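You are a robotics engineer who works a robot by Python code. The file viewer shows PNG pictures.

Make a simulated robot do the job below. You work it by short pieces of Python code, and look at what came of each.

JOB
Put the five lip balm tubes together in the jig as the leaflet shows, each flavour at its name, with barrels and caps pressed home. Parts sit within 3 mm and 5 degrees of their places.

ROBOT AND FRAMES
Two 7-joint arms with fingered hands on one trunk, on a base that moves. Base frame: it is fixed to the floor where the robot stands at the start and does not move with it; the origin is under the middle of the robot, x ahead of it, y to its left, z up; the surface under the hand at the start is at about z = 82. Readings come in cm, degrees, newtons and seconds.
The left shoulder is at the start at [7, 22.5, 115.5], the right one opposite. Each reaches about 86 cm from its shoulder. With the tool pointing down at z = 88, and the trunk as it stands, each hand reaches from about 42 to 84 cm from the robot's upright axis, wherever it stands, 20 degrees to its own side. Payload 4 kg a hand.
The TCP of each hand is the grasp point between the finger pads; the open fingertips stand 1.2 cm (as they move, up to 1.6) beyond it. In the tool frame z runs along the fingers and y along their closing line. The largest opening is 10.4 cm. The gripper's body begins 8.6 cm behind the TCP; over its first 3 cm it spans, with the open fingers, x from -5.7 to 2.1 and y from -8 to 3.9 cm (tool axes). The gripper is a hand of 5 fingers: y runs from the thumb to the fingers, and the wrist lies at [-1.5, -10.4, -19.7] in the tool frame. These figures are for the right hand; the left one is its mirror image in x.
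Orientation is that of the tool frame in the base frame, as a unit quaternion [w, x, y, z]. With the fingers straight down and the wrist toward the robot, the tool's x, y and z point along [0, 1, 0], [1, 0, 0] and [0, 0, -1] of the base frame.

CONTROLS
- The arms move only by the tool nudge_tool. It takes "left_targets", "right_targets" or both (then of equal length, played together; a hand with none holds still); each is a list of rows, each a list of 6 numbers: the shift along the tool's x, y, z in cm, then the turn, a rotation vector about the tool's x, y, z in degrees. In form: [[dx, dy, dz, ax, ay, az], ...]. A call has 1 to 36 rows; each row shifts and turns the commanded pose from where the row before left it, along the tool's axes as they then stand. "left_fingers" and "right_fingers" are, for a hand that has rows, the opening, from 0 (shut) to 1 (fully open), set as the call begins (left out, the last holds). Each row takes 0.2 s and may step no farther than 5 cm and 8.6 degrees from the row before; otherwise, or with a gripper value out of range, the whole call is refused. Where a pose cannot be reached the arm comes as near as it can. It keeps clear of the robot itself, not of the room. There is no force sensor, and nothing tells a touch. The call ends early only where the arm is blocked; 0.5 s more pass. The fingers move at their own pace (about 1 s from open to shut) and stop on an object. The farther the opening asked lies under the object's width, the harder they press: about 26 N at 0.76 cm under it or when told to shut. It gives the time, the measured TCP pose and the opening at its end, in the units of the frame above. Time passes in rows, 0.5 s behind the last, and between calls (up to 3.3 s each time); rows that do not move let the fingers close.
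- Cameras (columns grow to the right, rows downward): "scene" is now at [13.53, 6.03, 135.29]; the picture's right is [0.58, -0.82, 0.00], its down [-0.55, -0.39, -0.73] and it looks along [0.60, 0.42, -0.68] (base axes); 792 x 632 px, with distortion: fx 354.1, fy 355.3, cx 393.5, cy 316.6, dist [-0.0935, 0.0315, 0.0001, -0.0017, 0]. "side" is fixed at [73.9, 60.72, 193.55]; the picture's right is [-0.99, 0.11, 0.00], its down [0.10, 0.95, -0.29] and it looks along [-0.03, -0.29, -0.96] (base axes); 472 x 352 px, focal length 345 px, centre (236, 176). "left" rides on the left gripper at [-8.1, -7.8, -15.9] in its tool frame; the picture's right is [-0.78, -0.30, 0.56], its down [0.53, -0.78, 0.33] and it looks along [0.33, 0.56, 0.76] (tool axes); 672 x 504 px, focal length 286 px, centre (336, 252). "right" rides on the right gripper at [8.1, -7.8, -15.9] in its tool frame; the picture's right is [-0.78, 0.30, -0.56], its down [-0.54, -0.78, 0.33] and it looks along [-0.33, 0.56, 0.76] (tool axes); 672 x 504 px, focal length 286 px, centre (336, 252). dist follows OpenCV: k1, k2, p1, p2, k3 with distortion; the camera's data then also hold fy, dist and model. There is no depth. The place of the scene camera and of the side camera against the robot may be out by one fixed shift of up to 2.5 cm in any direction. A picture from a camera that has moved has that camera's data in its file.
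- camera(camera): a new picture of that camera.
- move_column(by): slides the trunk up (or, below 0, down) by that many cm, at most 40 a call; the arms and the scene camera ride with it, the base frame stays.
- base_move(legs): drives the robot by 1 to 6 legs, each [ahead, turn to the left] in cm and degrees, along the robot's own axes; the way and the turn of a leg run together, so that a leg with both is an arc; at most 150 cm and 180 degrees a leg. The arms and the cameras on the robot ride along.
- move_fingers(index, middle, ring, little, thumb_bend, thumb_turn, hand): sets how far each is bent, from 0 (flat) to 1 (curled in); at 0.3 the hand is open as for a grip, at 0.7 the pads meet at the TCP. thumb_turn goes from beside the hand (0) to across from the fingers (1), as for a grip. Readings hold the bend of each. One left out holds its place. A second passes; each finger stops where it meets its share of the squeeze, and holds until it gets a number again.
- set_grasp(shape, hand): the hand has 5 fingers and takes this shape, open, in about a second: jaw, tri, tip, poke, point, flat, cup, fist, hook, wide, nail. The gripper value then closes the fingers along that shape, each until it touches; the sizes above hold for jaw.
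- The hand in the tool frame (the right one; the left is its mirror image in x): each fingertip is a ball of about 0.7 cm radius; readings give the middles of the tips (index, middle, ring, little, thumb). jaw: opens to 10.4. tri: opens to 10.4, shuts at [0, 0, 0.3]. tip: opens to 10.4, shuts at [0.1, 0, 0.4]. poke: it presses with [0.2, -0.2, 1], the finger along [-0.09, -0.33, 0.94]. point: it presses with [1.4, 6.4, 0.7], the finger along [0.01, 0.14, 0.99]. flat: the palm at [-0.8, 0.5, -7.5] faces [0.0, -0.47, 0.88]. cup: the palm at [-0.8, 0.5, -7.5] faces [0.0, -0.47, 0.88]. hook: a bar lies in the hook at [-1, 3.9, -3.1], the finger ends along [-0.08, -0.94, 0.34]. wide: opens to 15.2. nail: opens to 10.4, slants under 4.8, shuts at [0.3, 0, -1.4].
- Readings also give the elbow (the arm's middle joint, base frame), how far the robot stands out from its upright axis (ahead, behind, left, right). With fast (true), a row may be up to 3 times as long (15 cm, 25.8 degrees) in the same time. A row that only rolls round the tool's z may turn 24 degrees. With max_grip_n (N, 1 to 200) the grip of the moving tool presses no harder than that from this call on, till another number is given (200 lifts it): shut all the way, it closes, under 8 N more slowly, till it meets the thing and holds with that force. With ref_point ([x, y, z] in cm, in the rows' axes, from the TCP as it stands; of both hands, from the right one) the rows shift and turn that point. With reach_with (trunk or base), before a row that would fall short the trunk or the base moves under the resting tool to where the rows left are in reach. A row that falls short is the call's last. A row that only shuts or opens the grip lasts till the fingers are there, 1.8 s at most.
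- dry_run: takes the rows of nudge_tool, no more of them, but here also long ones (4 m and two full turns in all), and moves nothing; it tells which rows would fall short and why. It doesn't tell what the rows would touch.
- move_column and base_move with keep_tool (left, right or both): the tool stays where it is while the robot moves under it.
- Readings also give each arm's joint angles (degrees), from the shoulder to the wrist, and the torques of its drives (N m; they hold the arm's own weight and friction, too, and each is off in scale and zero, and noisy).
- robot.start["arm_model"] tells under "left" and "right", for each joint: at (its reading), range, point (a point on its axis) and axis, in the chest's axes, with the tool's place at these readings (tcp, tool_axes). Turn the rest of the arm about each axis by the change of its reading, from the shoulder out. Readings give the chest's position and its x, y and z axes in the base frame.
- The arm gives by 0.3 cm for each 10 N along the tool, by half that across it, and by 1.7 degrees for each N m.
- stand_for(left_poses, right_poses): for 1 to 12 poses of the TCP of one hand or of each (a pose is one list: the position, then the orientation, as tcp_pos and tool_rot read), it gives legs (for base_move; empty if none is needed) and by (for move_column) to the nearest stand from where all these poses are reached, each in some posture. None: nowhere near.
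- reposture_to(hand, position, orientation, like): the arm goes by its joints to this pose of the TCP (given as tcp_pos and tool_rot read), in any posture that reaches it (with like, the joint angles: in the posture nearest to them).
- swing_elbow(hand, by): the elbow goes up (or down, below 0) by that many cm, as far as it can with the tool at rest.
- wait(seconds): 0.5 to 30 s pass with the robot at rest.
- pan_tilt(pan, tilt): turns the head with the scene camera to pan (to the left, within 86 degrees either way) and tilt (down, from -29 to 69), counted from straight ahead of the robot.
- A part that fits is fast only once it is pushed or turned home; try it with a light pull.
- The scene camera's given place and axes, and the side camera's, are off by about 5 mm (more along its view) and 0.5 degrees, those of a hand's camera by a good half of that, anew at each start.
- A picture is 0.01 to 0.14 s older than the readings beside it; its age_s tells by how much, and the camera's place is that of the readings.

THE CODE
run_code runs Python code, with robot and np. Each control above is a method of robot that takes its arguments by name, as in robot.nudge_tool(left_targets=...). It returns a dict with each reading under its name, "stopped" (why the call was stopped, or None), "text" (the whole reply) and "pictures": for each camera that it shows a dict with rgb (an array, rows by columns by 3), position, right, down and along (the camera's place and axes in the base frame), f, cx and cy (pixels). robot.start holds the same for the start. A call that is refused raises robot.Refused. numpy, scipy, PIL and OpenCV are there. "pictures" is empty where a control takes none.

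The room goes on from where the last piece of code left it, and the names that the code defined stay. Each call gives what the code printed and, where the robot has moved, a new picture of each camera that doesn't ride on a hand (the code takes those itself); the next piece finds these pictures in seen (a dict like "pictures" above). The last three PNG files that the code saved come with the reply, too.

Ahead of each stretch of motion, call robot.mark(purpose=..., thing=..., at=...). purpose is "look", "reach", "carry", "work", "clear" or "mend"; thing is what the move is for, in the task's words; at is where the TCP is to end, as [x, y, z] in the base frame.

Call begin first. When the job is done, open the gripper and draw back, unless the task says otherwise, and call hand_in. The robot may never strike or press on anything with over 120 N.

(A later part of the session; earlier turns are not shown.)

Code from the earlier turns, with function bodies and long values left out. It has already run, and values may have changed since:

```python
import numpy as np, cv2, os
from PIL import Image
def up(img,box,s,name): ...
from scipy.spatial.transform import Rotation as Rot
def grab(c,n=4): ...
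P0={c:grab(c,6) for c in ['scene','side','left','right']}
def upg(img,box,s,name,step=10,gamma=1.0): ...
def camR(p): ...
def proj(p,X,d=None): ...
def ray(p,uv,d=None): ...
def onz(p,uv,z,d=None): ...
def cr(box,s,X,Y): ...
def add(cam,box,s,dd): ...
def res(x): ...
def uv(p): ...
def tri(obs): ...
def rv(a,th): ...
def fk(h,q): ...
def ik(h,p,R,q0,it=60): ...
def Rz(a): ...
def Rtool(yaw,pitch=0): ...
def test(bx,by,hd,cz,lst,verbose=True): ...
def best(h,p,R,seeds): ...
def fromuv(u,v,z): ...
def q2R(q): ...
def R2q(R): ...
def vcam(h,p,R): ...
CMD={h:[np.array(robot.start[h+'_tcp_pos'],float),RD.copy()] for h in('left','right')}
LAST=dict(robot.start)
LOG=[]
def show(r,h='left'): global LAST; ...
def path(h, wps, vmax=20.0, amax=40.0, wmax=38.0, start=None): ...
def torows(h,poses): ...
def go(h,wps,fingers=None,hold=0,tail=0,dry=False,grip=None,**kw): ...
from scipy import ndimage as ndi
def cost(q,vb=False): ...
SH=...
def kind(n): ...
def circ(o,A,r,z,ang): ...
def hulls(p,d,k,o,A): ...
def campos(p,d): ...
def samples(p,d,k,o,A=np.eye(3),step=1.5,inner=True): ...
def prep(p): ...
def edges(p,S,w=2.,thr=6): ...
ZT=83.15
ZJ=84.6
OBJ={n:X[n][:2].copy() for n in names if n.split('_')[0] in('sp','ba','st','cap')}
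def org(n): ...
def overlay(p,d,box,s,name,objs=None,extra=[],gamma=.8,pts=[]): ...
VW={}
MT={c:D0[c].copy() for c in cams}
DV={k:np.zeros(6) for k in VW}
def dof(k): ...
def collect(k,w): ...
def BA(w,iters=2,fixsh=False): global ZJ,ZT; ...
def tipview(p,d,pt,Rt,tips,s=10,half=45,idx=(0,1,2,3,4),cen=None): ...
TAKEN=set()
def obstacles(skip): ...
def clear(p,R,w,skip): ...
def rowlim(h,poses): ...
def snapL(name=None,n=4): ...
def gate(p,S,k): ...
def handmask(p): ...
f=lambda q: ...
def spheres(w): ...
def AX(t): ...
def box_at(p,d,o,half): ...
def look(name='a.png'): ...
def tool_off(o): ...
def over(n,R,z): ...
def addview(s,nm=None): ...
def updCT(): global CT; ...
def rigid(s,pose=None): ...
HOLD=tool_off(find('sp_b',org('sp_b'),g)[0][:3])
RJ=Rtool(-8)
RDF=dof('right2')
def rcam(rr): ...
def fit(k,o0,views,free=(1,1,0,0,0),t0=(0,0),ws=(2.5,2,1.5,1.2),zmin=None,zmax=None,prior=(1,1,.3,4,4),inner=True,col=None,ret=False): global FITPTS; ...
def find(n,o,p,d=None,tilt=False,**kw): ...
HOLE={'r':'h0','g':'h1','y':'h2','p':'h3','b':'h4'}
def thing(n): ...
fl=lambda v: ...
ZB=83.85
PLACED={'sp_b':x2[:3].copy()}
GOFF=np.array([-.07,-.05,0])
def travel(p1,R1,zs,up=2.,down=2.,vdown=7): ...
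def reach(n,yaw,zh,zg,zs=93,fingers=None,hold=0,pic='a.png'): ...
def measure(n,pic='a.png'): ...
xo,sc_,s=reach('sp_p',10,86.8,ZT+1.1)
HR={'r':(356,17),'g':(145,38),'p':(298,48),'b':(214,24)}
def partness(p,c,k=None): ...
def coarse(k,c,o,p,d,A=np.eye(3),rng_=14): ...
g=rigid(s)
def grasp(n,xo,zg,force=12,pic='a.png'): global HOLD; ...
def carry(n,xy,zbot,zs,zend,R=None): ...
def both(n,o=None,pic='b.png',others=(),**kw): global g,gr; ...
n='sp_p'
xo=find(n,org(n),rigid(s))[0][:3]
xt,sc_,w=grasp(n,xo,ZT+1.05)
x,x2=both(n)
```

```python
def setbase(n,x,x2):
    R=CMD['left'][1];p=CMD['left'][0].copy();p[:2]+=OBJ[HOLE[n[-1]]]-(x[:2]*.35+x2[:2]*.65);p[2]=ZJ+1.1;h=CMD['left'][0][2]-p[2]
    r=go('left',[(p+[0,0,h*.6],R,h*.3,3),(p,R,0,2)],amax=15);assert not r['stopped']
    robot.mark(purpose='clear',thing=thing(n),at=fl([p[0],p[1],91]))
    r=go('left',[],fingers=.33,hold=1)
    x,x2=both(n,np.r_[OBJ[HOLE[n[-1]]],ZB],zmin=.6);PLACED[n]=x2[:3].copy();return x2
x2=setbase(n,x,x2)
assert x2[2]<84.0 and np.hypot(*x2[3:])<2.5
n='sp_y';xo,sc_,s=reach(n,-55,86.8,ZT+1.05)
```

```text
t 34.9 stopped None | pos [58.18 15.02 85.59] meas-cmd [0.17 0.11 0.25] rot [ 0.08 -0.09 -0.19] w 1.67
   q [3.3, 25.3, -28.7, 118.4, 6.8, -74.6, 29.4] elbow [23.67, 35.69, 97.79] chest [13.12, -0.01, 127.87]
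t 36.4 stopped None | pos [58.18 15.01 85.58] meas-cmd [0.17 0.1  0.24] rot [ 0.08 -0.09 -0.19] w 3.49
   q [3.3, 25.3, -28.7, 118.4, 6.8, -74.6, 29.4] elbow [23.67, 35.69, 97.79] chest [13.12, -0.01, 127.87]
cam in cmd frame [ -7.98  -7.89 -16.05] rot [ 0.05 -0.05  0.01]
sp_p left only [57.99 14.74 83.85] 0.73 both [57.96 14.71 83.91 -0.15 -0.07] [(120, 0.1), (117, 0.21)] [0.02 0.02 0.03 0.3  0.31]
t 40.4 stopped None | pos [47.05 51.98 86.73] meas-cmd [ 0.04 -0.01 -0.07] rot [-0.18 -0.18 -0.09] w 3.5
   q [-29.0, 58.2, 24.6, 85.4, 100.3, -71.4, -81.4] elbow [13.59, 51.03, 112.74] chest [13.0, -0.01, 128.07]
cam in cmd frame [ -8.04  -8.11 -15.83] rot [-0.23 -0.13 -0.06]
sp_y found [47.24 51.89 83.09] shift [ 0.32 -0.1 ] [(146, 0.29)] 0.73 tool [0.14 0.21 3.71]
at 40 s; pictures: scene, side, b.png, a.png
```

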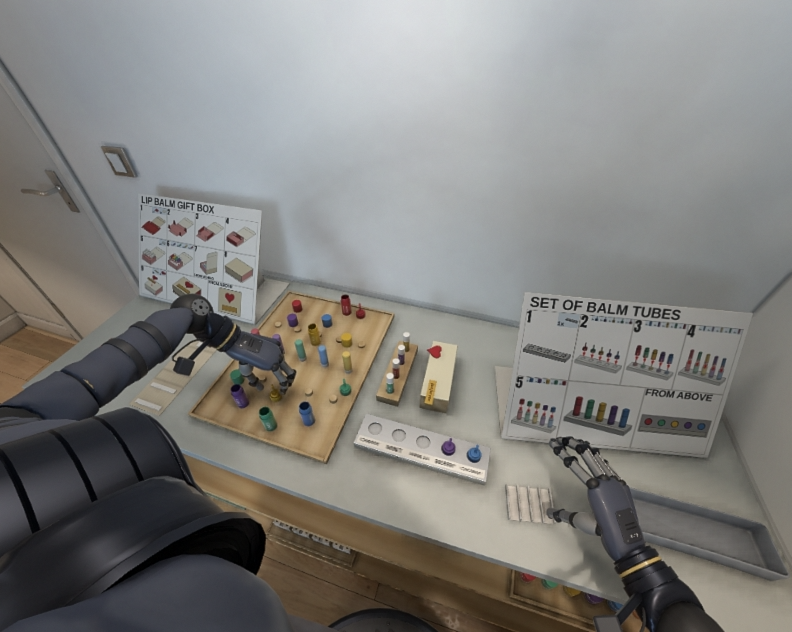

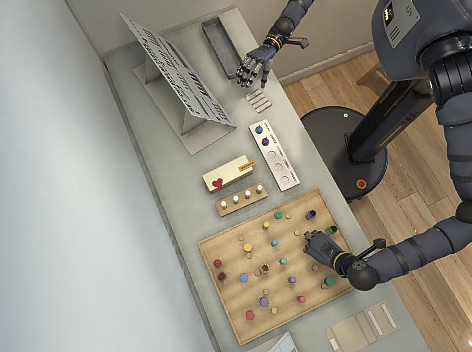

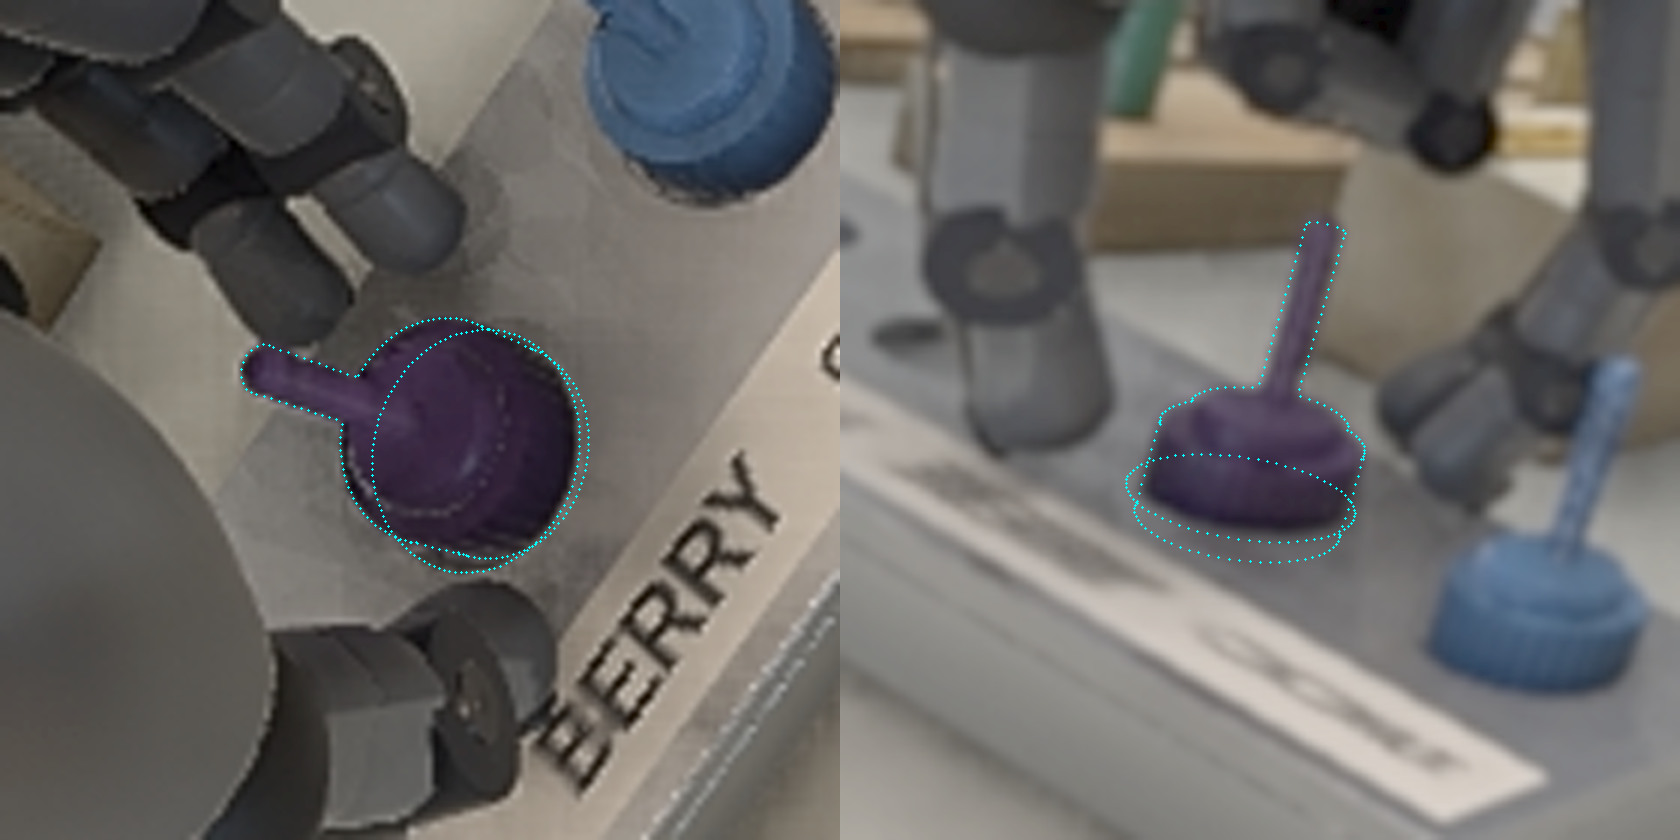

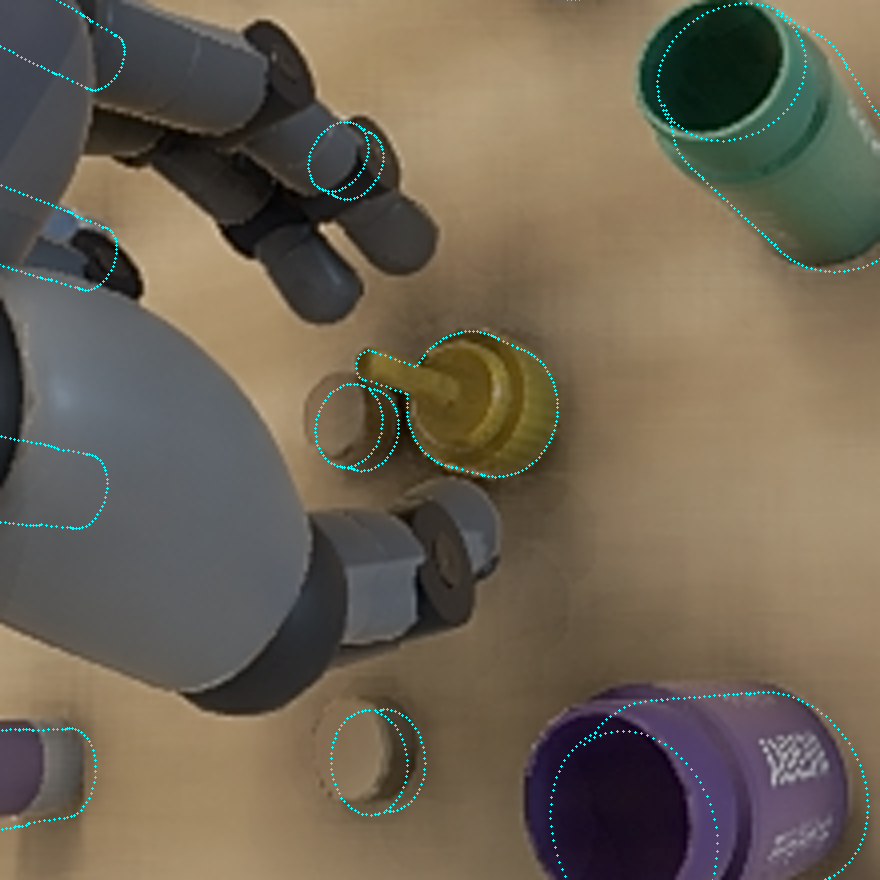

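```python
nm=addview(s)
for w in(4,3,2,1.5,1.2):o=BA(w,1)
print(ZT,ZJ,MT['left'],MT['right']);print({k:DV[k] for k in DV if k[0]=='l'})
def updCT():
    global CT,DW
    L=[(VW[k],dof(k)) for k in VW if 'cmd' in VW[k]]
    A=np.vstack([np.c_[p['cmd'][1],np.eye(3)] for p,d in L]+[np.c_[np.zeros((3,3)),np.diag([.3,.3,3])]]);b=np.concatenate([campos(p,d)-p['cmd'][0] for p,d in L]+[np.zeros(3)])
    so=np.linalg.lstsq(A,b,rcond=None)[0];Rs=[p['cmd'][1].T@camR(p)@Rot.from_rotvec(np.radians(d[3:])).as_matrix() for p,d in L]
    CT=(so[:3],Rot.from_matrix(Rs).mean().as_matrix());DW=so[3:];print('CT',CT[0],'DW',DW,'res',(b-A@so)[:-3].reshape(-1,3))
    print('rot res',np.array([np.degrees(Rot.from_matrix(p['cmd'][1]@R_@CT[1].T@p['cmd'][1].T).as_rotvec()) for (p,d),R_ in zip(L,Rs)]))
updCT()
print(np.mean([np.array(e[3]['left_tcp_pos'])-e[1] for e in LOG if e[0]=='left'][3:],0))
```

```text
83.09117438232674 84.27665998188746 [ 0.1  -0.19  0.2  -0.22 -0.07  0.11] [-0.33  0.1   0.27  0.02  0.1  -0.17]
{'left0': array([ 0.03, -0.02, -0.  ,  0.  , -0.  , -0.05]), 'left2': array([-0.01,  0.03, -0.04, -0.01,  0.  ,  0.03]), 'left3': array([ 0.01,  0.02, -0.07, -0.02,  0.02,  0.02]), 'left4': array([-0.04,  0.06,  0.11, -0.02, -0.03, -0.01]), 'left10': array([-0.02, -0.09,  0.07,  0.07,  0.02,  0.03]), 'left14': array([ 0.03, -0.02, -0.05, -0.04, -0.03, -0.01])}
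CT [ -8.24  -7.66 -15.79] DW [ 0.01  0.16 -0.  ] res [[-0.01 -0.11  0.02]
 [ 0.13 -0.06  0.11]
 [-0.    0.12 -0.04]
 [-0.12  0.06 -0.08]]
rot res [[-0.    0.24 -0.08]
 [-0.3   0.06  0.09]
 [ 0.16  0.2  -0.08]
 [-0.19 -0.15  0.08]]
[0.1  0.05 0.16]
at 40 s; pictures: none, as the robot has not moved
```

```python
CT=(np.array([-8.07,-7.69,-15.82]),CT[1]);GOFF=np.array([-.06,-.03,0]);RDF=dof('right2')
def rigid(s):
    global ACT
    d=MT['left'];c=camR(s)@Rot.from_rotvec(np.radians(d[3:])).as_matrix();R=c@CT[1].T
    p1=campos(s,d)-R@CT[0];p2=s['cmd'][0]+np.array([.03,.08,0.]);p=.6*p1+.4*p2;ACT=(p,R)
    prep(s);q=dict(s);q.update(position=p+R@CT[0],right=c[:,0],down=c[:,1],along=c[:,2]);return q
def tool_off(o):return ACT[1].T@(o-ACT[0])
def grasp(n,xo,zg,force=12,pic='a.png'):
    global HOLD
    R=CMD['left'][1];p0=CMD['left'][0];p=np.r_[(p0+xo-ACT[1]@np.r_[GOFF[:2],0]-ACT[0])[:2],zg];h=p0[2]-zg
    r=go('left',[(np.r_[p[:2],zg+h*.55],R,h*.3,6),(p,R,0,4)],amax=20);assert not r['stopped']
    r=go('left',[],fingers=0,grip=force,hold=1)
    s=look();g=rigid(s);x,info,sc_=find(n,xo,g);xt,info,_=fit(kind(n),x[:3],[(g,None)],free=(1,1,0,1,1),col=n[-1])
    HOLD=tool_off(x[:3]);print(n,'held',HOLD,'tilt',xt[3:],info,sc_,'tips',np.array(r['left_fingertips'])[[0,1,4]].tolist())
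    overlay(g,None,(260,230,420,390),5,pic,objs=[],extra=[(kind(n),xt[:3],AX(xt[3:]))])
    TAKEN.add(n);return xt,sc_,r['left_grip_width']
def both(n,o=None,pic='b.png',others=(),**kw):
    global g,gr
    s=look();g=rigid(s);gr=rcam(grab('right',5));o=ACT[0]+ACT[1]@HOLD if o is None else o
    x,info,sc_=find(n,o,g,**kw);x2,info2,sd_=fit(kind(n),x[:3],[(g,None),(gr,RDF)],free=(1,1,1,1,1),col=n[-1],ws=(3,2,1.5,1.2),**kw)
    print(n,'left only',x[:3],sc_,'both',x2,info2,sd_)
    ex=[(kind(n),x2[:3],AX(x2[3:]))]+list(others);mid=x2[:3]+[0,0,1.5]
    Image.fromarray(np.hstack([overlay(g,None,box_at(g,None,mid,70),6,pic,objs=[HOLE[n[-1]]] if kind(n)=='sp' else [],extra=ex),overlay(gr,RDF,box_at(gr,RDF,mid,60),7,pic,objs=[HOLE[n[-1]]] if kind(n)=='sp' else [],extra=ex,gamma=.6)])).save(pic)
    return x,x2
g=rigid(s);xo=find(n,org(n),g)[0][:3];print(xo,org(n),tool_off(xo))
xt,sc_,w=grasp(n,xo,ZT+1.05)
assert sc_>.35 and 1.4<w<2.3 and np.hypot(*xt[3:])<4
carry(n,OBJ['h2'],ZJ+.9,93,ZJ)
x,x2=both(n);print(OBJ['h2'])
```

```text
[47.11 51.93 83.09] [46.97 51.92 83.09] [0.08 0.18 3.65]
t 41.7 stopped None | pos [47.29 52.01 84.19] meas-cmd [0.04 0.13 0.05] rot [-0.18 -0.18 -0.09] w 3.5
   q [-26.0, 57.8, 19.3, 82.1, 100.5, -69.0, -84.0] elbow [14.31, 50.95, 111.85] chest [13.15, 0.02, 127.96]
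t 42.8 stopped None | pos [47.3  52.   84.23] meas-cmd [0.05 0.12 0.09] rot [-0.15 -0.29 -0.09] w 2.09
   q [-26.0, 57.8, 19.4, 82.1, 100.4, -69.0, -84.0] elbow [14.31, 50.95, 111.85] chest [13.14, 0.01, 127.96]
cam in cmd frame [ -7.98  -8.15 -15.95] rot [-0.22 -0.16 -0.02]
sp_y held [-0.12 -0.26  1.06] tilt [-0.85  0.42] [(135, 0.25)] 0.61 tips [[-0.92, 1.44, 0.43], [0.82, 1.27, 0.36], [-0.03, -2.2, 0.37]]
t 46.6 stopped None | pos [56.86 19.66 86.46] meas-cmd [0.14 0.05 0.22] rot [-0.01 -0.16 -0.03] w 1.92
   q [-0.3, 34.0, -24.4, 122.5, 13.3, -71.8, 30.0] elbow [21.81, 40.21, 100.05] chest [13.14, -0.0, 128.01]
cam in cmd frame [ -8.01  -7.97 -16.07] rot [-0.02 -0.17  0.  ]
sp_y left only [56.56 19.57 85.25] 0.44 both [56.52 19.61 85.3   2.84  0.23] [(150, 0.22), (112, 0.21)] [0.02 0.02 0.02 0.31 0.31]
[56.44 19.53]
at 47 s; pictures: scene, side, a.png, b.png
```

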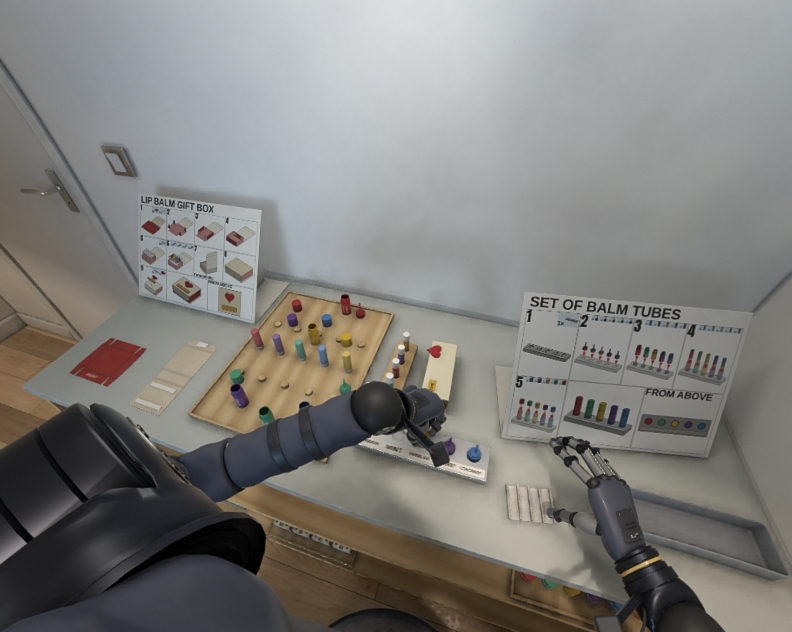

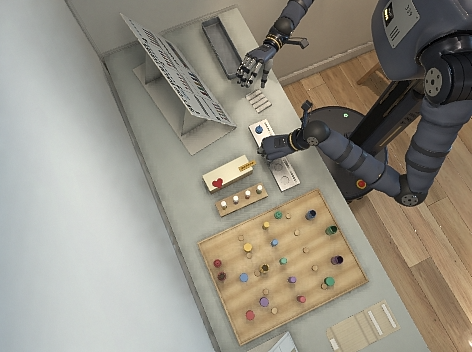

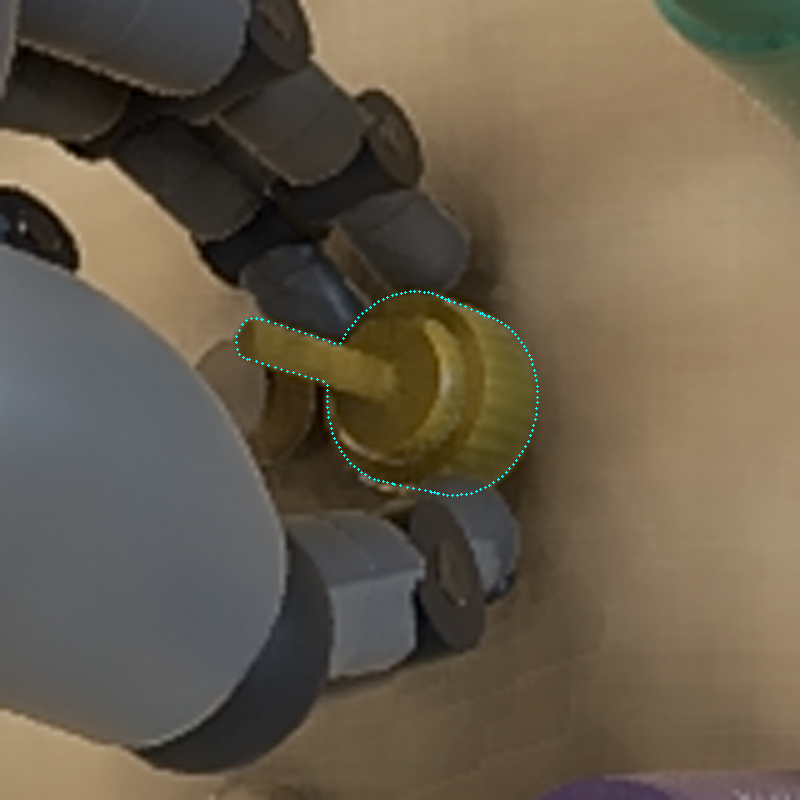

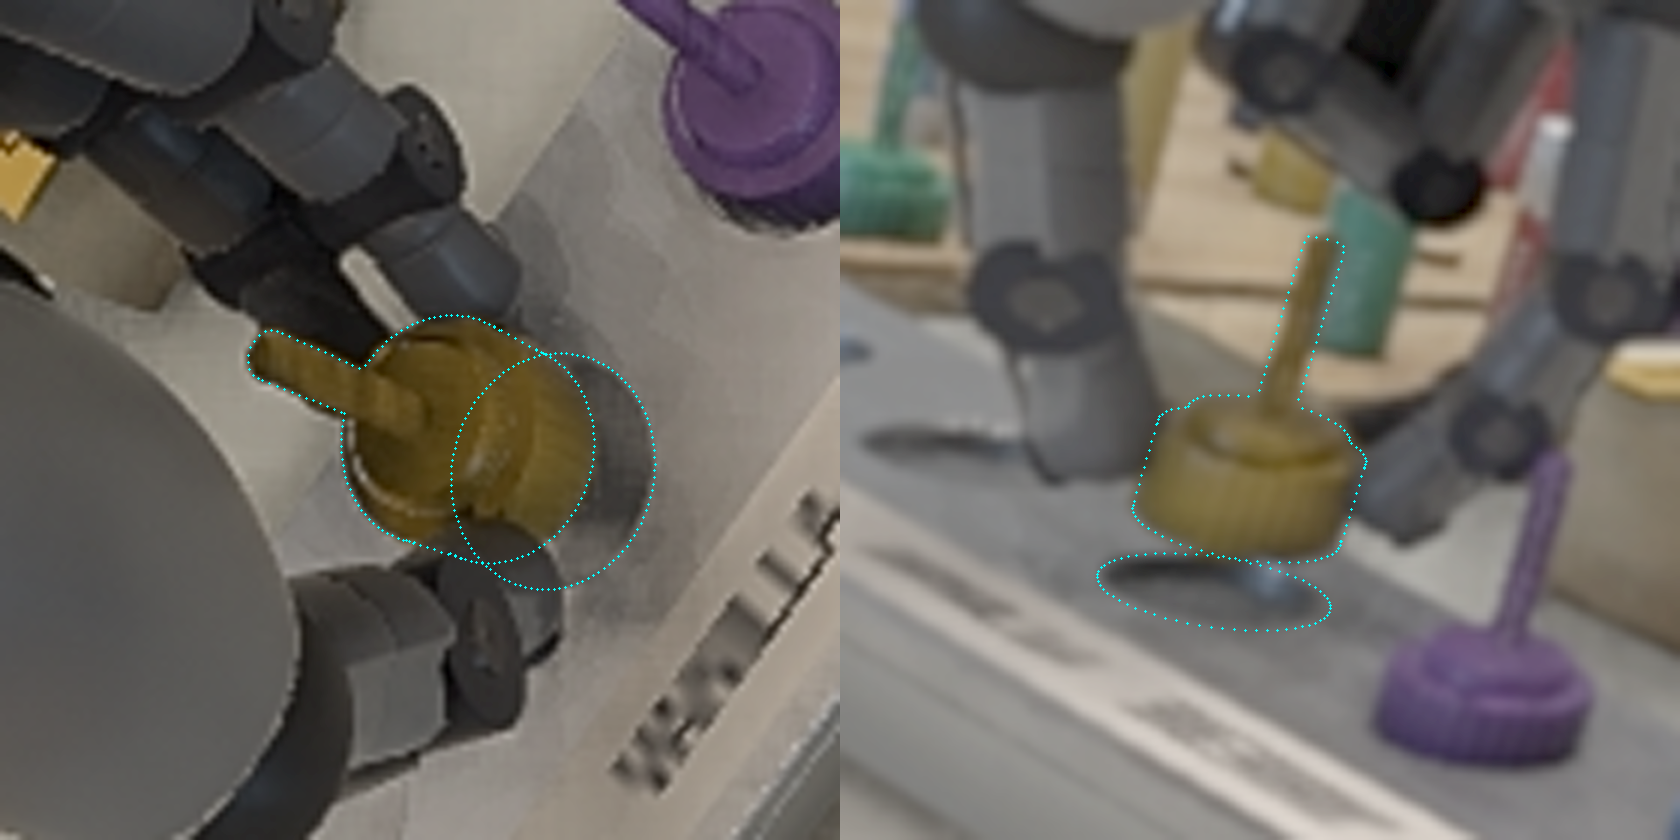

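```python
x2=setbase(n,x,x2)
assert x2[2]<84.05 and np.hypot(*x2[3:])<2.5
n='sp_g';print(clear(np.r_[OBJ[n],ZT+1.05],Rtool(-75),3.5,TAKEN|{n}))
R=Rtool(-75);go('left',travel(over(n,R,86.8),R,93),dry=True)
xo,sc_,s=reach(n,-75,86.8,ZT+1.05)
```

```text
t 47.7 stopped None | pos [56.79 19.79 85.34] meas-cmd [ 0.17  0.25 -0.04] rot [-0.02 -0.32 -0.03] w 1.92
   q [-1.0, 33.8, -24.7, 121.1, 12.5, -70.0, 30.0] elbow [21.35, 40.16, 100.01] chest [13.14, -0.0, 128.01]
t 49.2 stopped None | pos [56.8  19.77 85.36] meas-cmd [ 0.18  0.23 -0.02] rot [-0.02 -0.32 -0.03] w 3.4
   q [-1.0, 33.7, -24.7, 121.1, 12.5, -70.0, 30.0] elbow [21.35, 40.16, 100.01] chest [13.14, -0.0, 128.01]
cam in cmd frame [ -7.9   -7.88 -15.95] rot [ 0.13 -0.24  0.06]
sp_y left only [56.57 19.71 83.85] 0.75 both [56.5  19.67 83.94  0.21  0.01] [(113, 0.13), (82, 0.17)] [0.02 0.02 0.03 0.33 0.35]
(np.float64(0.822283619250248), 'st_y')
17 every row is in reach
left fingertips at the last pose, as now bent (base frame): [[57.1, 37.9, 86.5], [58.9, 38.4, 86.5], [59.6, 41.7, 92.7], [60.8, 42.2, 93.2], [56.7, 43.0, 86.6]]
t 53.0 stopped None | pos [57.38 40.61 86.93] meas-cmd [0.11 0.17 0.13] rot [-0.13  0.1   0.06] w 3.4
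   q [10.8, 57.5, -14.3, 82.5, 95.1, -76.1, -80.1] elbow [25.6, 50.09, 110.35] chest [13.05, 0.1, 128.04]
cam in cmd frame [ -7.97  -8.02 -16.07] rot [-0.24  0.13  0.08]
sp_g found [57.22 40.39 83.09] shift [ 0.02 -0.06] [(149, 0.3)] 0.72 tool [-0.04  0.09  3.77]
at 53 s; pictures: scene, side, b.png, a.png
```

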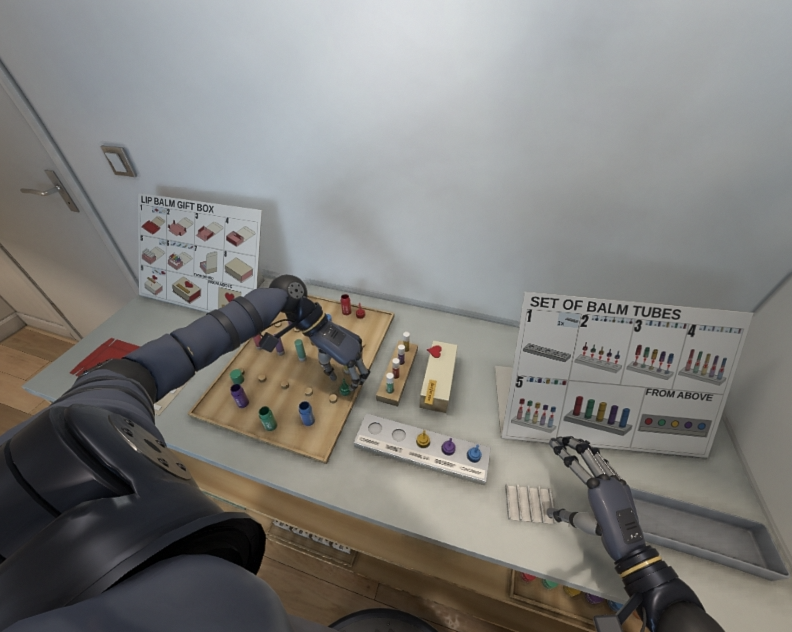

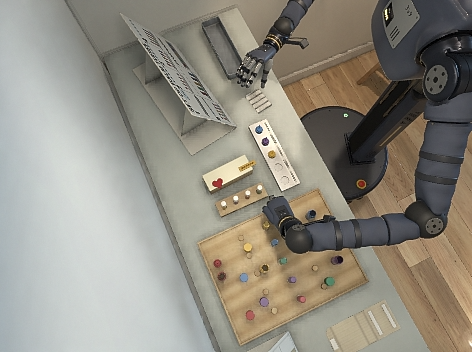

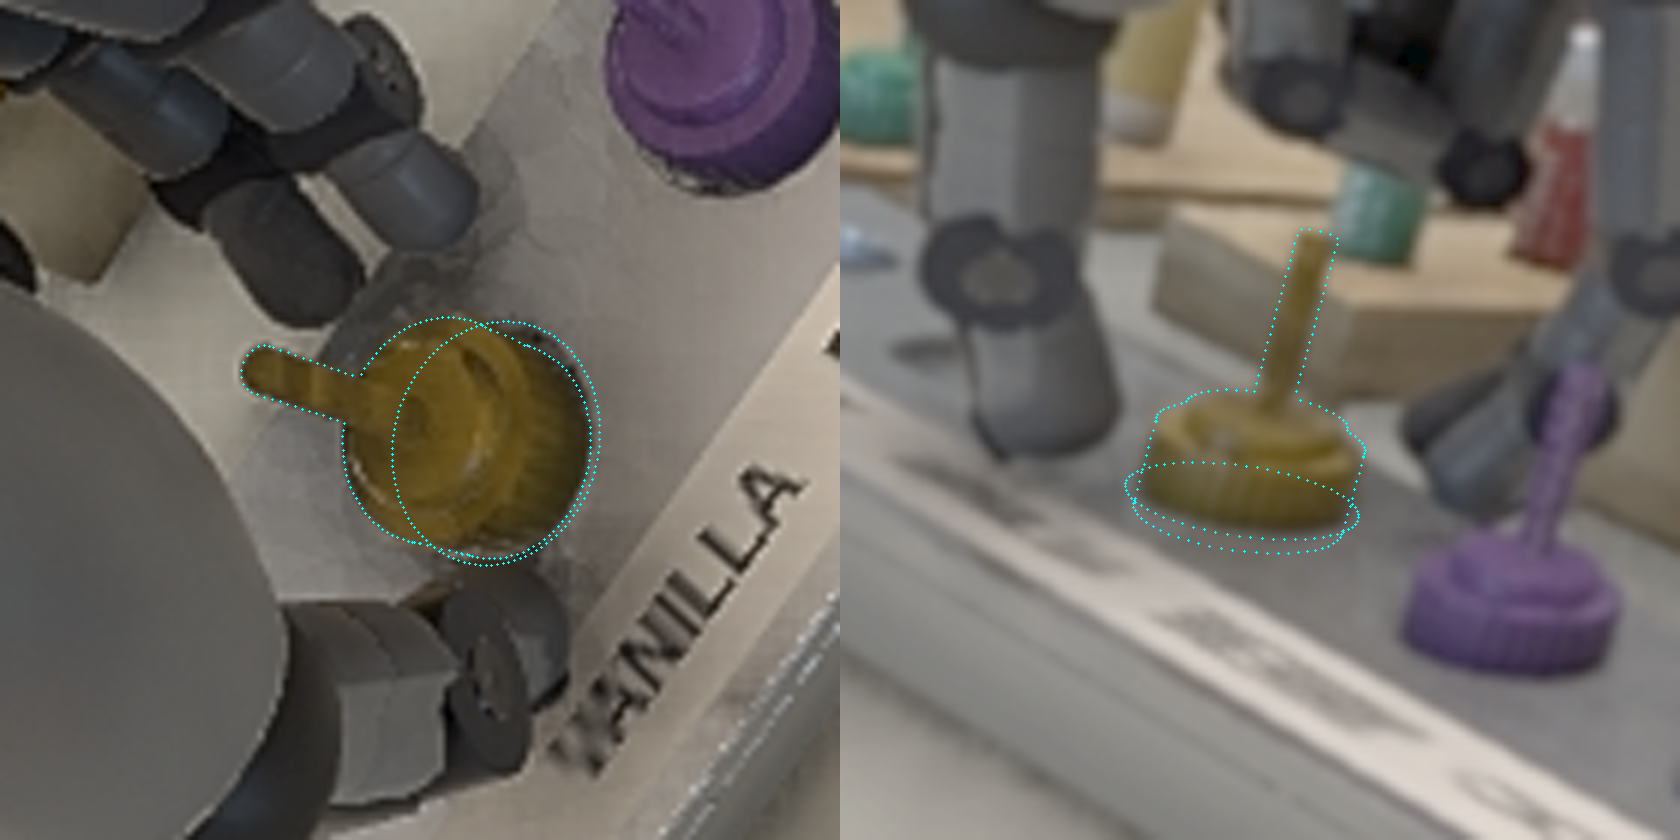

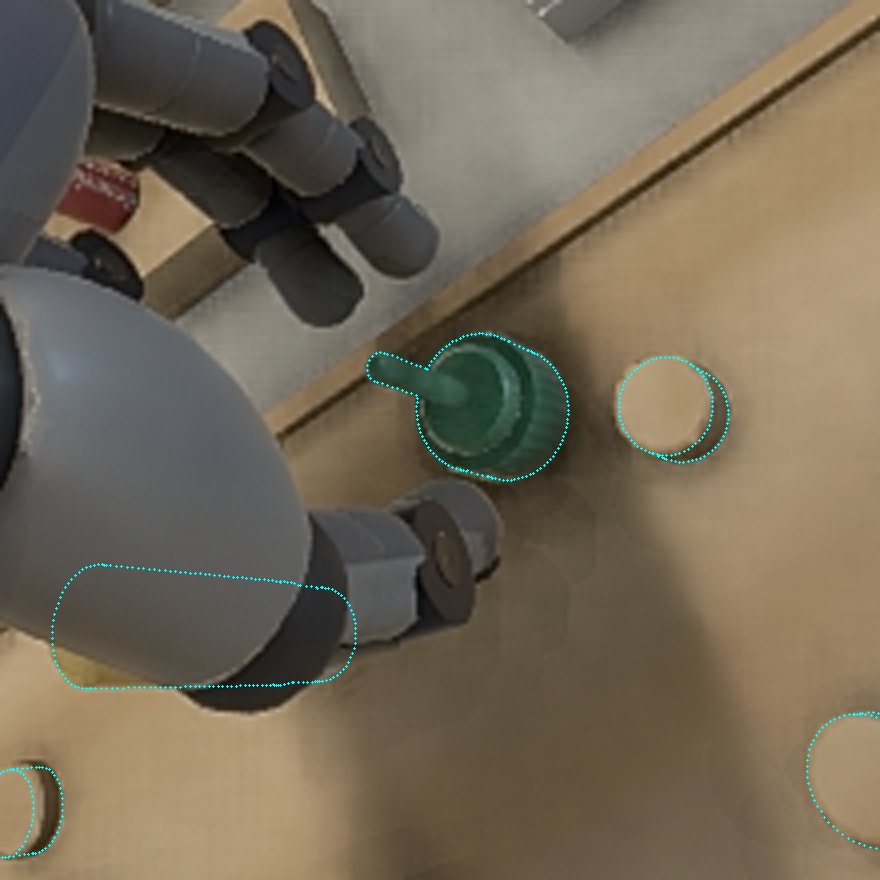

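```python
xt,sc_,w=grasp(n,xo,ZT+1.22)
assert sc_>.35 and 1.4<w<2.3 and np.hypot(*xt[3:])<4
carry(n,OBJ['h1'],ZJ+.9,93,ZJ)
x,x2=both(n);print(OBJ['h1'])
```

```text
t 54.1 stopped None | pos [57.48 40.5  84.5 ] meas-cmd [0.17 0.19 0.19] rot [-0.13  0.1   0.06] w 3.37
   q [11.1, 55.1, -15.6, 79.5, 93.7, -74.9, -82.4] elbow [25.57, 49.51, 109.25] chest [13.03, 0.08, 128.04]
t 55.2 stopped None | pos [57.49 40.47 84.5 ] meas-cmd [0.18 0.16 0.19] rot [-0.13  0.1   0.06] w 1.75
   q [11.1, 55.1, -15.6, 79.6, 93.6, -74.9, -82.4] elbow [25.57, 49.51, 109.25] chest [13.04, 0.09, 128.03]
cam in cmd frame [ -7.89  -7.93 -16.09] rot [-0.1   0.08  0.05]
sp_g held [-0.13  0.01  1.29] tilt [-0.22 -0.25] [(129, 0.2)] 0.57 tips [[-0.82, 1.68, 0.42], [0.92, 1.42, 0.45], [0.0, -1.79, 0.28]]
t 59.3 stopped None | pos [55.01 24.43 86.58] meas-cmd [0.12 0.   0.11] rot [-0.08  0.09 -0.28] w 1.71
   q [-7.0, 42.4, -17.8, 124.5, 20.2, -65.9, 29.3] elbow [18.87, 44.3, 103.28] chest [13.05, 0.09, 128.03]
cam in cmd frame [ -7.89  -7.83 -15.98] rot [-0.    0.17 -0.19]
sp_g left only [54.95 24.38 85.17] 0.56 both [54.89 24.38 85.23  1.24  0.9 ] [(147, 0.21), (99, 0.34)] [0.02 0.02 0.03 0.34 0.39]
[54.88 24.3 ]
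at 59 s; pictures: scene, side, a.png, b.png
```

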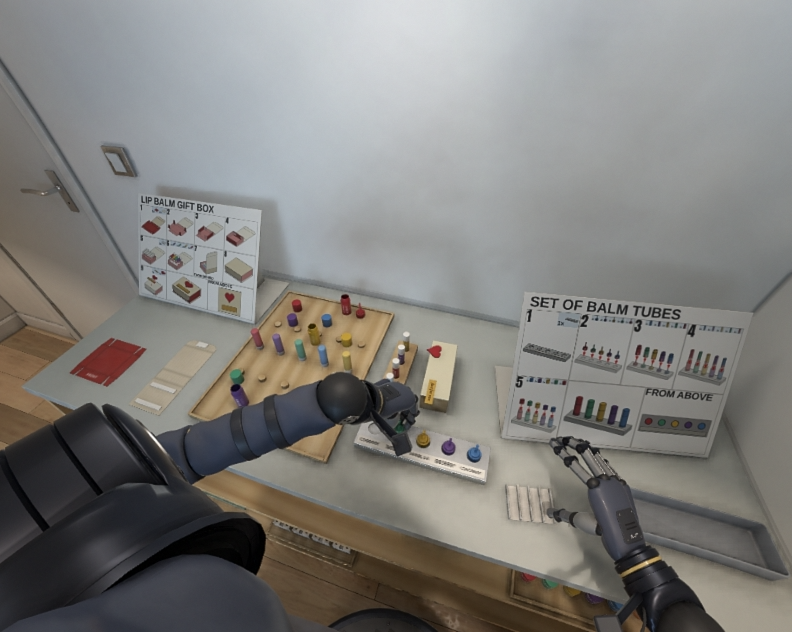

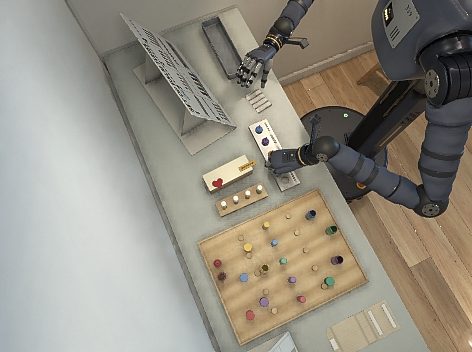

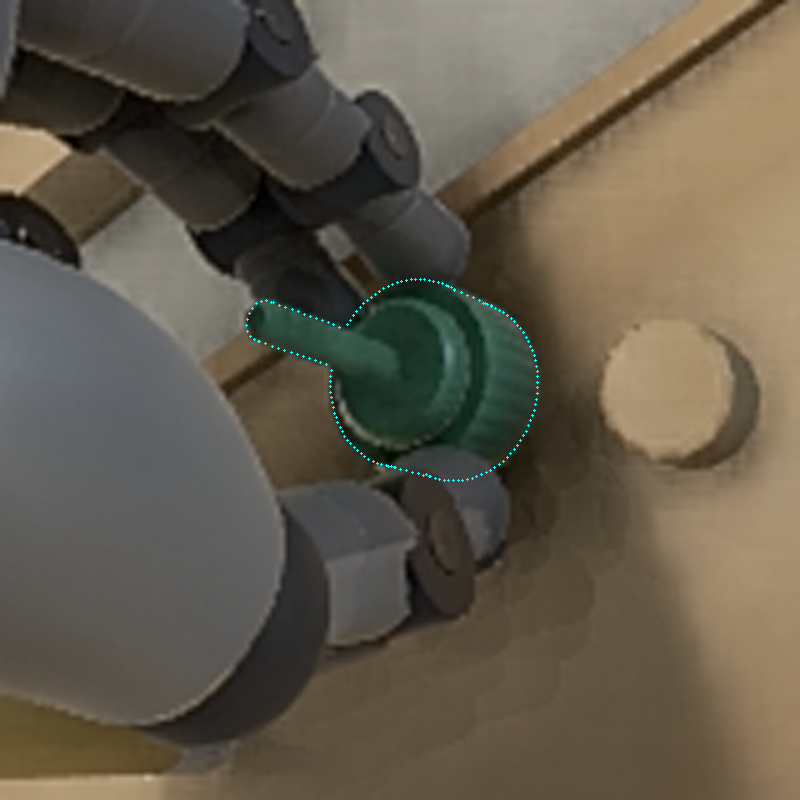

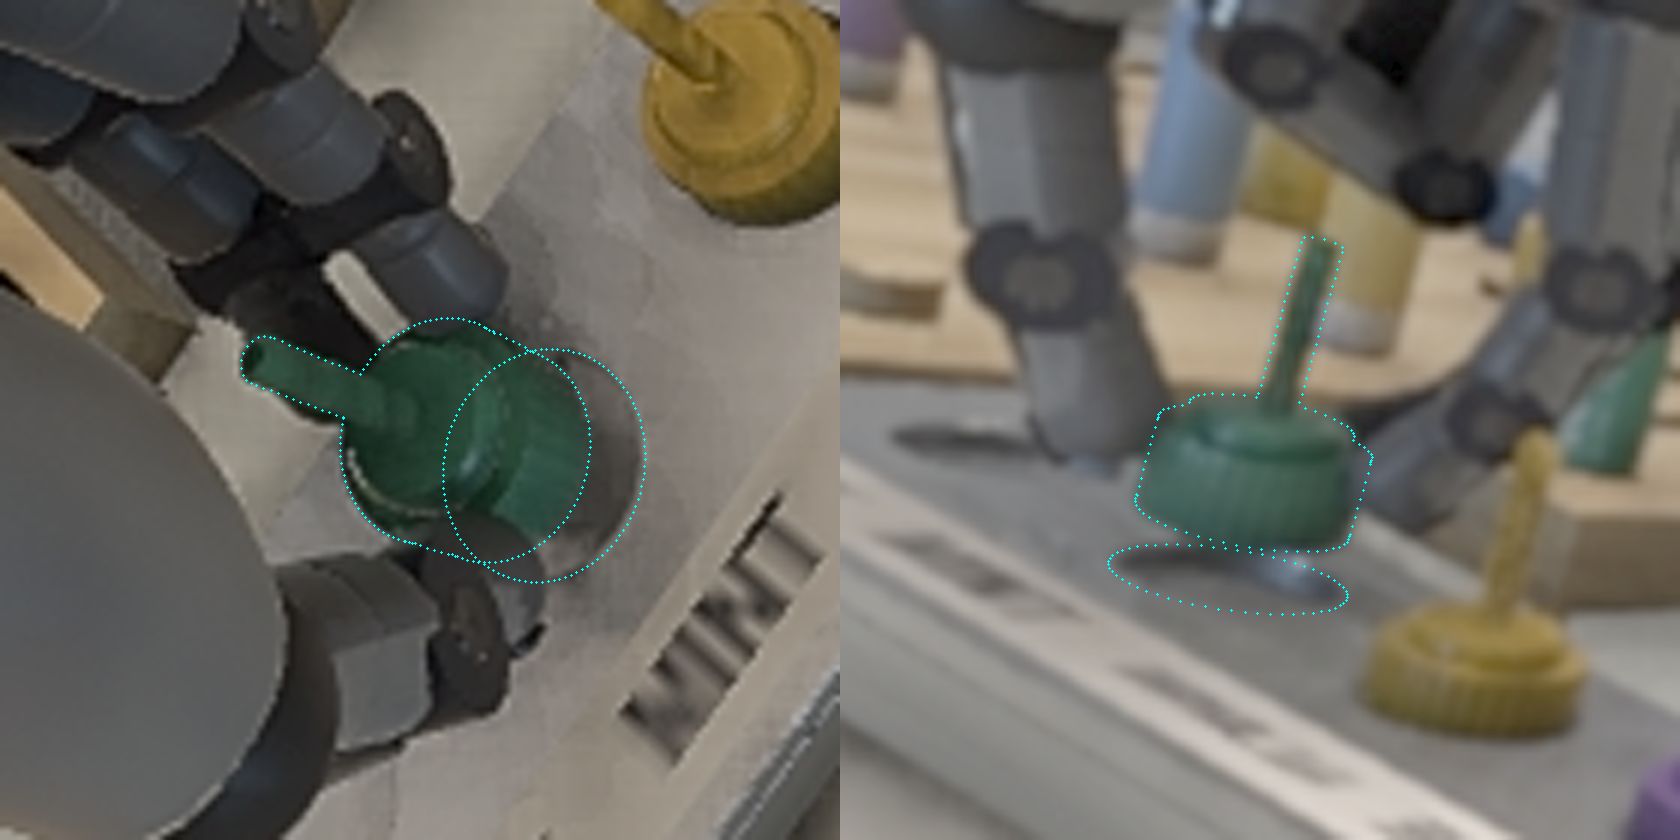

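```python
x2=setbase(n,x,x2)
n='sp_r'
for yaw in range(-38,-17,3):
    R=Rtool(yaw);p=over(n,R,ZT+1.2);row=[]
    for cz in(128,124,120,116,112):
        q,e,m=ik('left',p-[13.1,0,cz],R,[45,38,-12,30,70,-65,-75],100);row.append('%5.1f/%2d'%(e,q[3]))
    print(yaw,clear(p,R,3.4,TAKEN|{n}),clear(p,R,2.,TAKEN|{n}),row)
for cz in(124,120,116,112):
    q,e,m=ik('right',CMD['right'][0]-[13.1,0,cz],CMD['right'][1],LAST['right_joint angles'],100);print(cz,q,round(e,2),round(m),uv(fk('right',q)[2][3]+[13.1,0,cz]))
```

```text
t 60.4 stopped None | pos [54.94 24.55 85.42] meas-cmd [0.08 0.2  0.04] rot [-0.06  0.25 -0.28] w 1.71
   q [-7.5, 41.8, -18.4, 123.0, 19.2, -64.2, 29.0] elbow [18.71, 44.1, 102.88] chest [13.05, 0.09, 128.03]
t 61.9 stopped None | pos [54.94 24.55 85.45] meas-cmd [0.08 0.2  0.07] rot [-0.08  0.09 -0.28] w 3.29
   q [-7.6, 41.8, -18.3, 123.1, 19.2, -64.2, 29.0] elbow [18.71, 44.1, 102.88] chest [13.04, 0.08, 128.03]
cam in cmd frame [ -7.72  -7.8  -16.07] rot [-0.05  0.06 -0.22]
sp_g left only [54.99 24.41 83.85] 0.88 both [54.74 24.22 84.03 -1.34  2.  ] [(116, 0.23), (75, 0.19)] [0.02 0.02 0.03 0.42 0.43]
-38 (np.float64(0.07605917549207386), 'ba_r') (np.float64(0.05497315549388415), 'ba_r') ['  3.0/ 2', '  2.1/ 6', '  1.3/ 7', '  0.7/ 7', '  0.3/ 7']
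-35 (np.float64(0.26655006655784885), 'ba_r') (np.float64(0.2350413167334111), 'ba_r') ['  2.7/ 2', '  1.7/ 7', '  0.9/ 7', '  0.3/ 7', '  0.0/15']
-32 (np.float64(0.4563189148709137), 'ba_r') (np.float64(0.4149962861331624), 'ba_r') ['  2.3/ 2', '  1.3/ 7', '  0.6/ 7', '  0.0/12', '  0.0/23']
-29 (np.float64(0.6449499745322205), 'ba_r') (np.float64(0.594336540317451), 'ba_r') ['  2.0/ 5', '  1.0/ 7', '  0.2/ 7', '  0.0/22', '  0.0/29']
-26 (np.float64(0.5805759491712601), 'ba_r') (np.float64(0.5805759491712601), 'ba_r') ['  1.6/ 7', '  0.6/ 7', '  0.0/16', '  0.0/28', '  0.0/33']
-23 (np.float64(0.4648358919683442), 'ba_r') (np.float64(0.4648358919683442), 'ba_r') ['  1.3/ 7', '  0.3/ 7', '  0.0/24', '  0.0/32', '  0.0/37']
-20 (np.float64(0.35563858245274593), 'ba_r') (np.float64(0.35563858245274593), 'ba_r') ['  0.9/ 7', '  0.0/13', '  0.0/29', '  0.0/36', '  0.0/40']
124 [  13.82   44.68  -50.67  110.88 -149.48   -3.23 -156.92] 0.0 15 [ 12.11 -50.84 100.46]
120 [  14.16   45.85  -46.89  117.05 -148.06    3.12 -155.83] 0.02 16 [ 12.04 -51.4   97.03]
116 [  15.37   46.57  -43.33  122.44 -146.55    9.52 -154.18] 0.0 17 [ 12.38 -51.89  93.55]
112 [  17.66   46.88  -40.06  127.07 -144.52   16.01 -152.29] 0.0 17 [ 13.19 -52.35  90.08]
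at 62 s; pictures: scene, side, b.png
```

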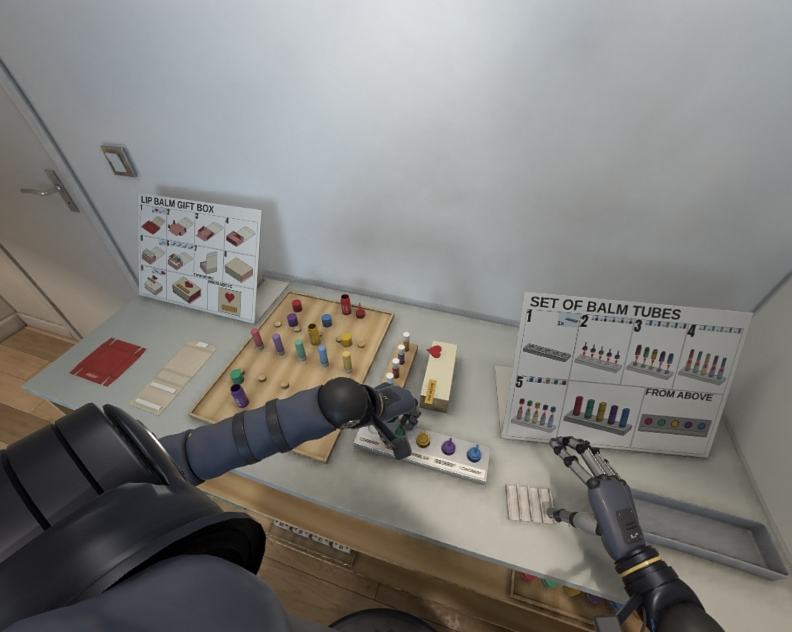

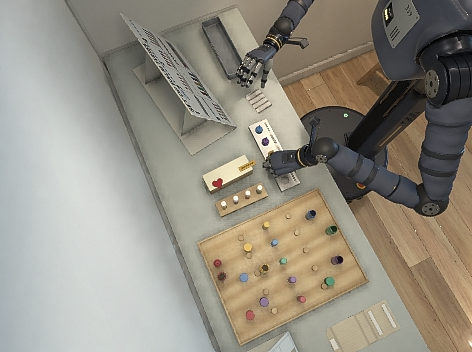

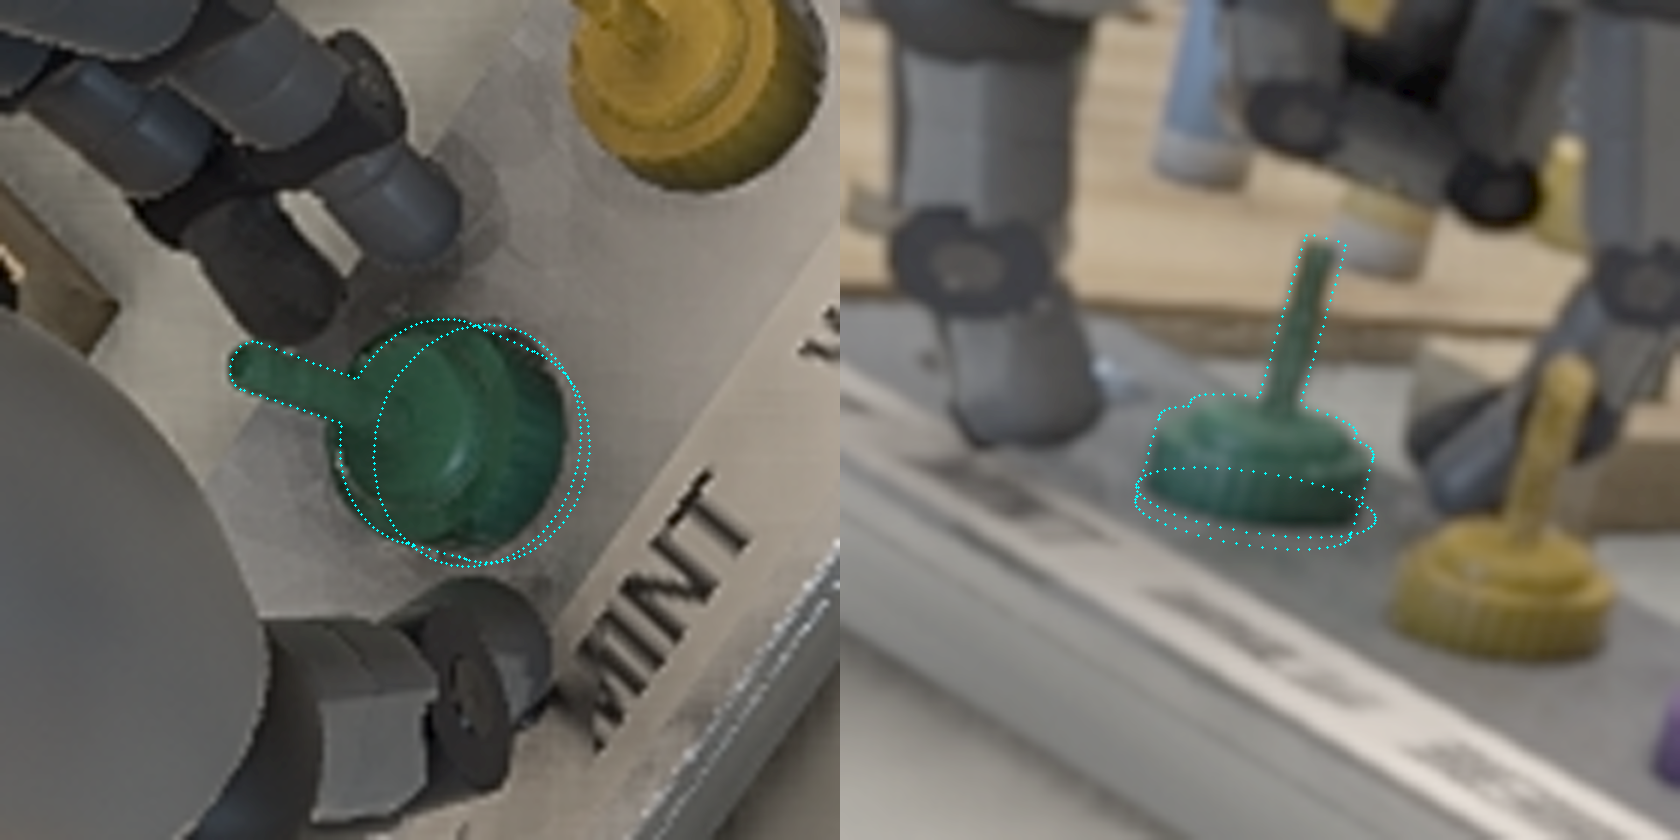

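```python
im=upg(P0['side']['rgb'],(300,0,472,140),5,'a.png',gamma=.7);im2=upg(grab('side',4)['rgb'],(300,0,472,140),5,'a.png',gamma=.7)
Image.fromarray(np.hstack([im,im2])).save('a.png')
for q in[(358,82),(402,95)]:print(onz(P0['side'],q,0,MT['side']))
for q in[(403,40),(410,25)]:print(onz(P0['side'],q,45,MT['side']))
print(proj(P0['side'],np.array([[27,-45,93],[27,-45,45],[27,-45,0]]),MT['side']))
```

```text
[-19.38 -54.26   0.  ]
[-45.29 -41.85   0.  ]
[-26.6  -49.88  45.  ]
[-32.66 -58.69  45.  ]
[[326.58 -21.42]
 [302.68  57.69]
 [289.37 101.77]]
at 62 s; pictures: a.png
```

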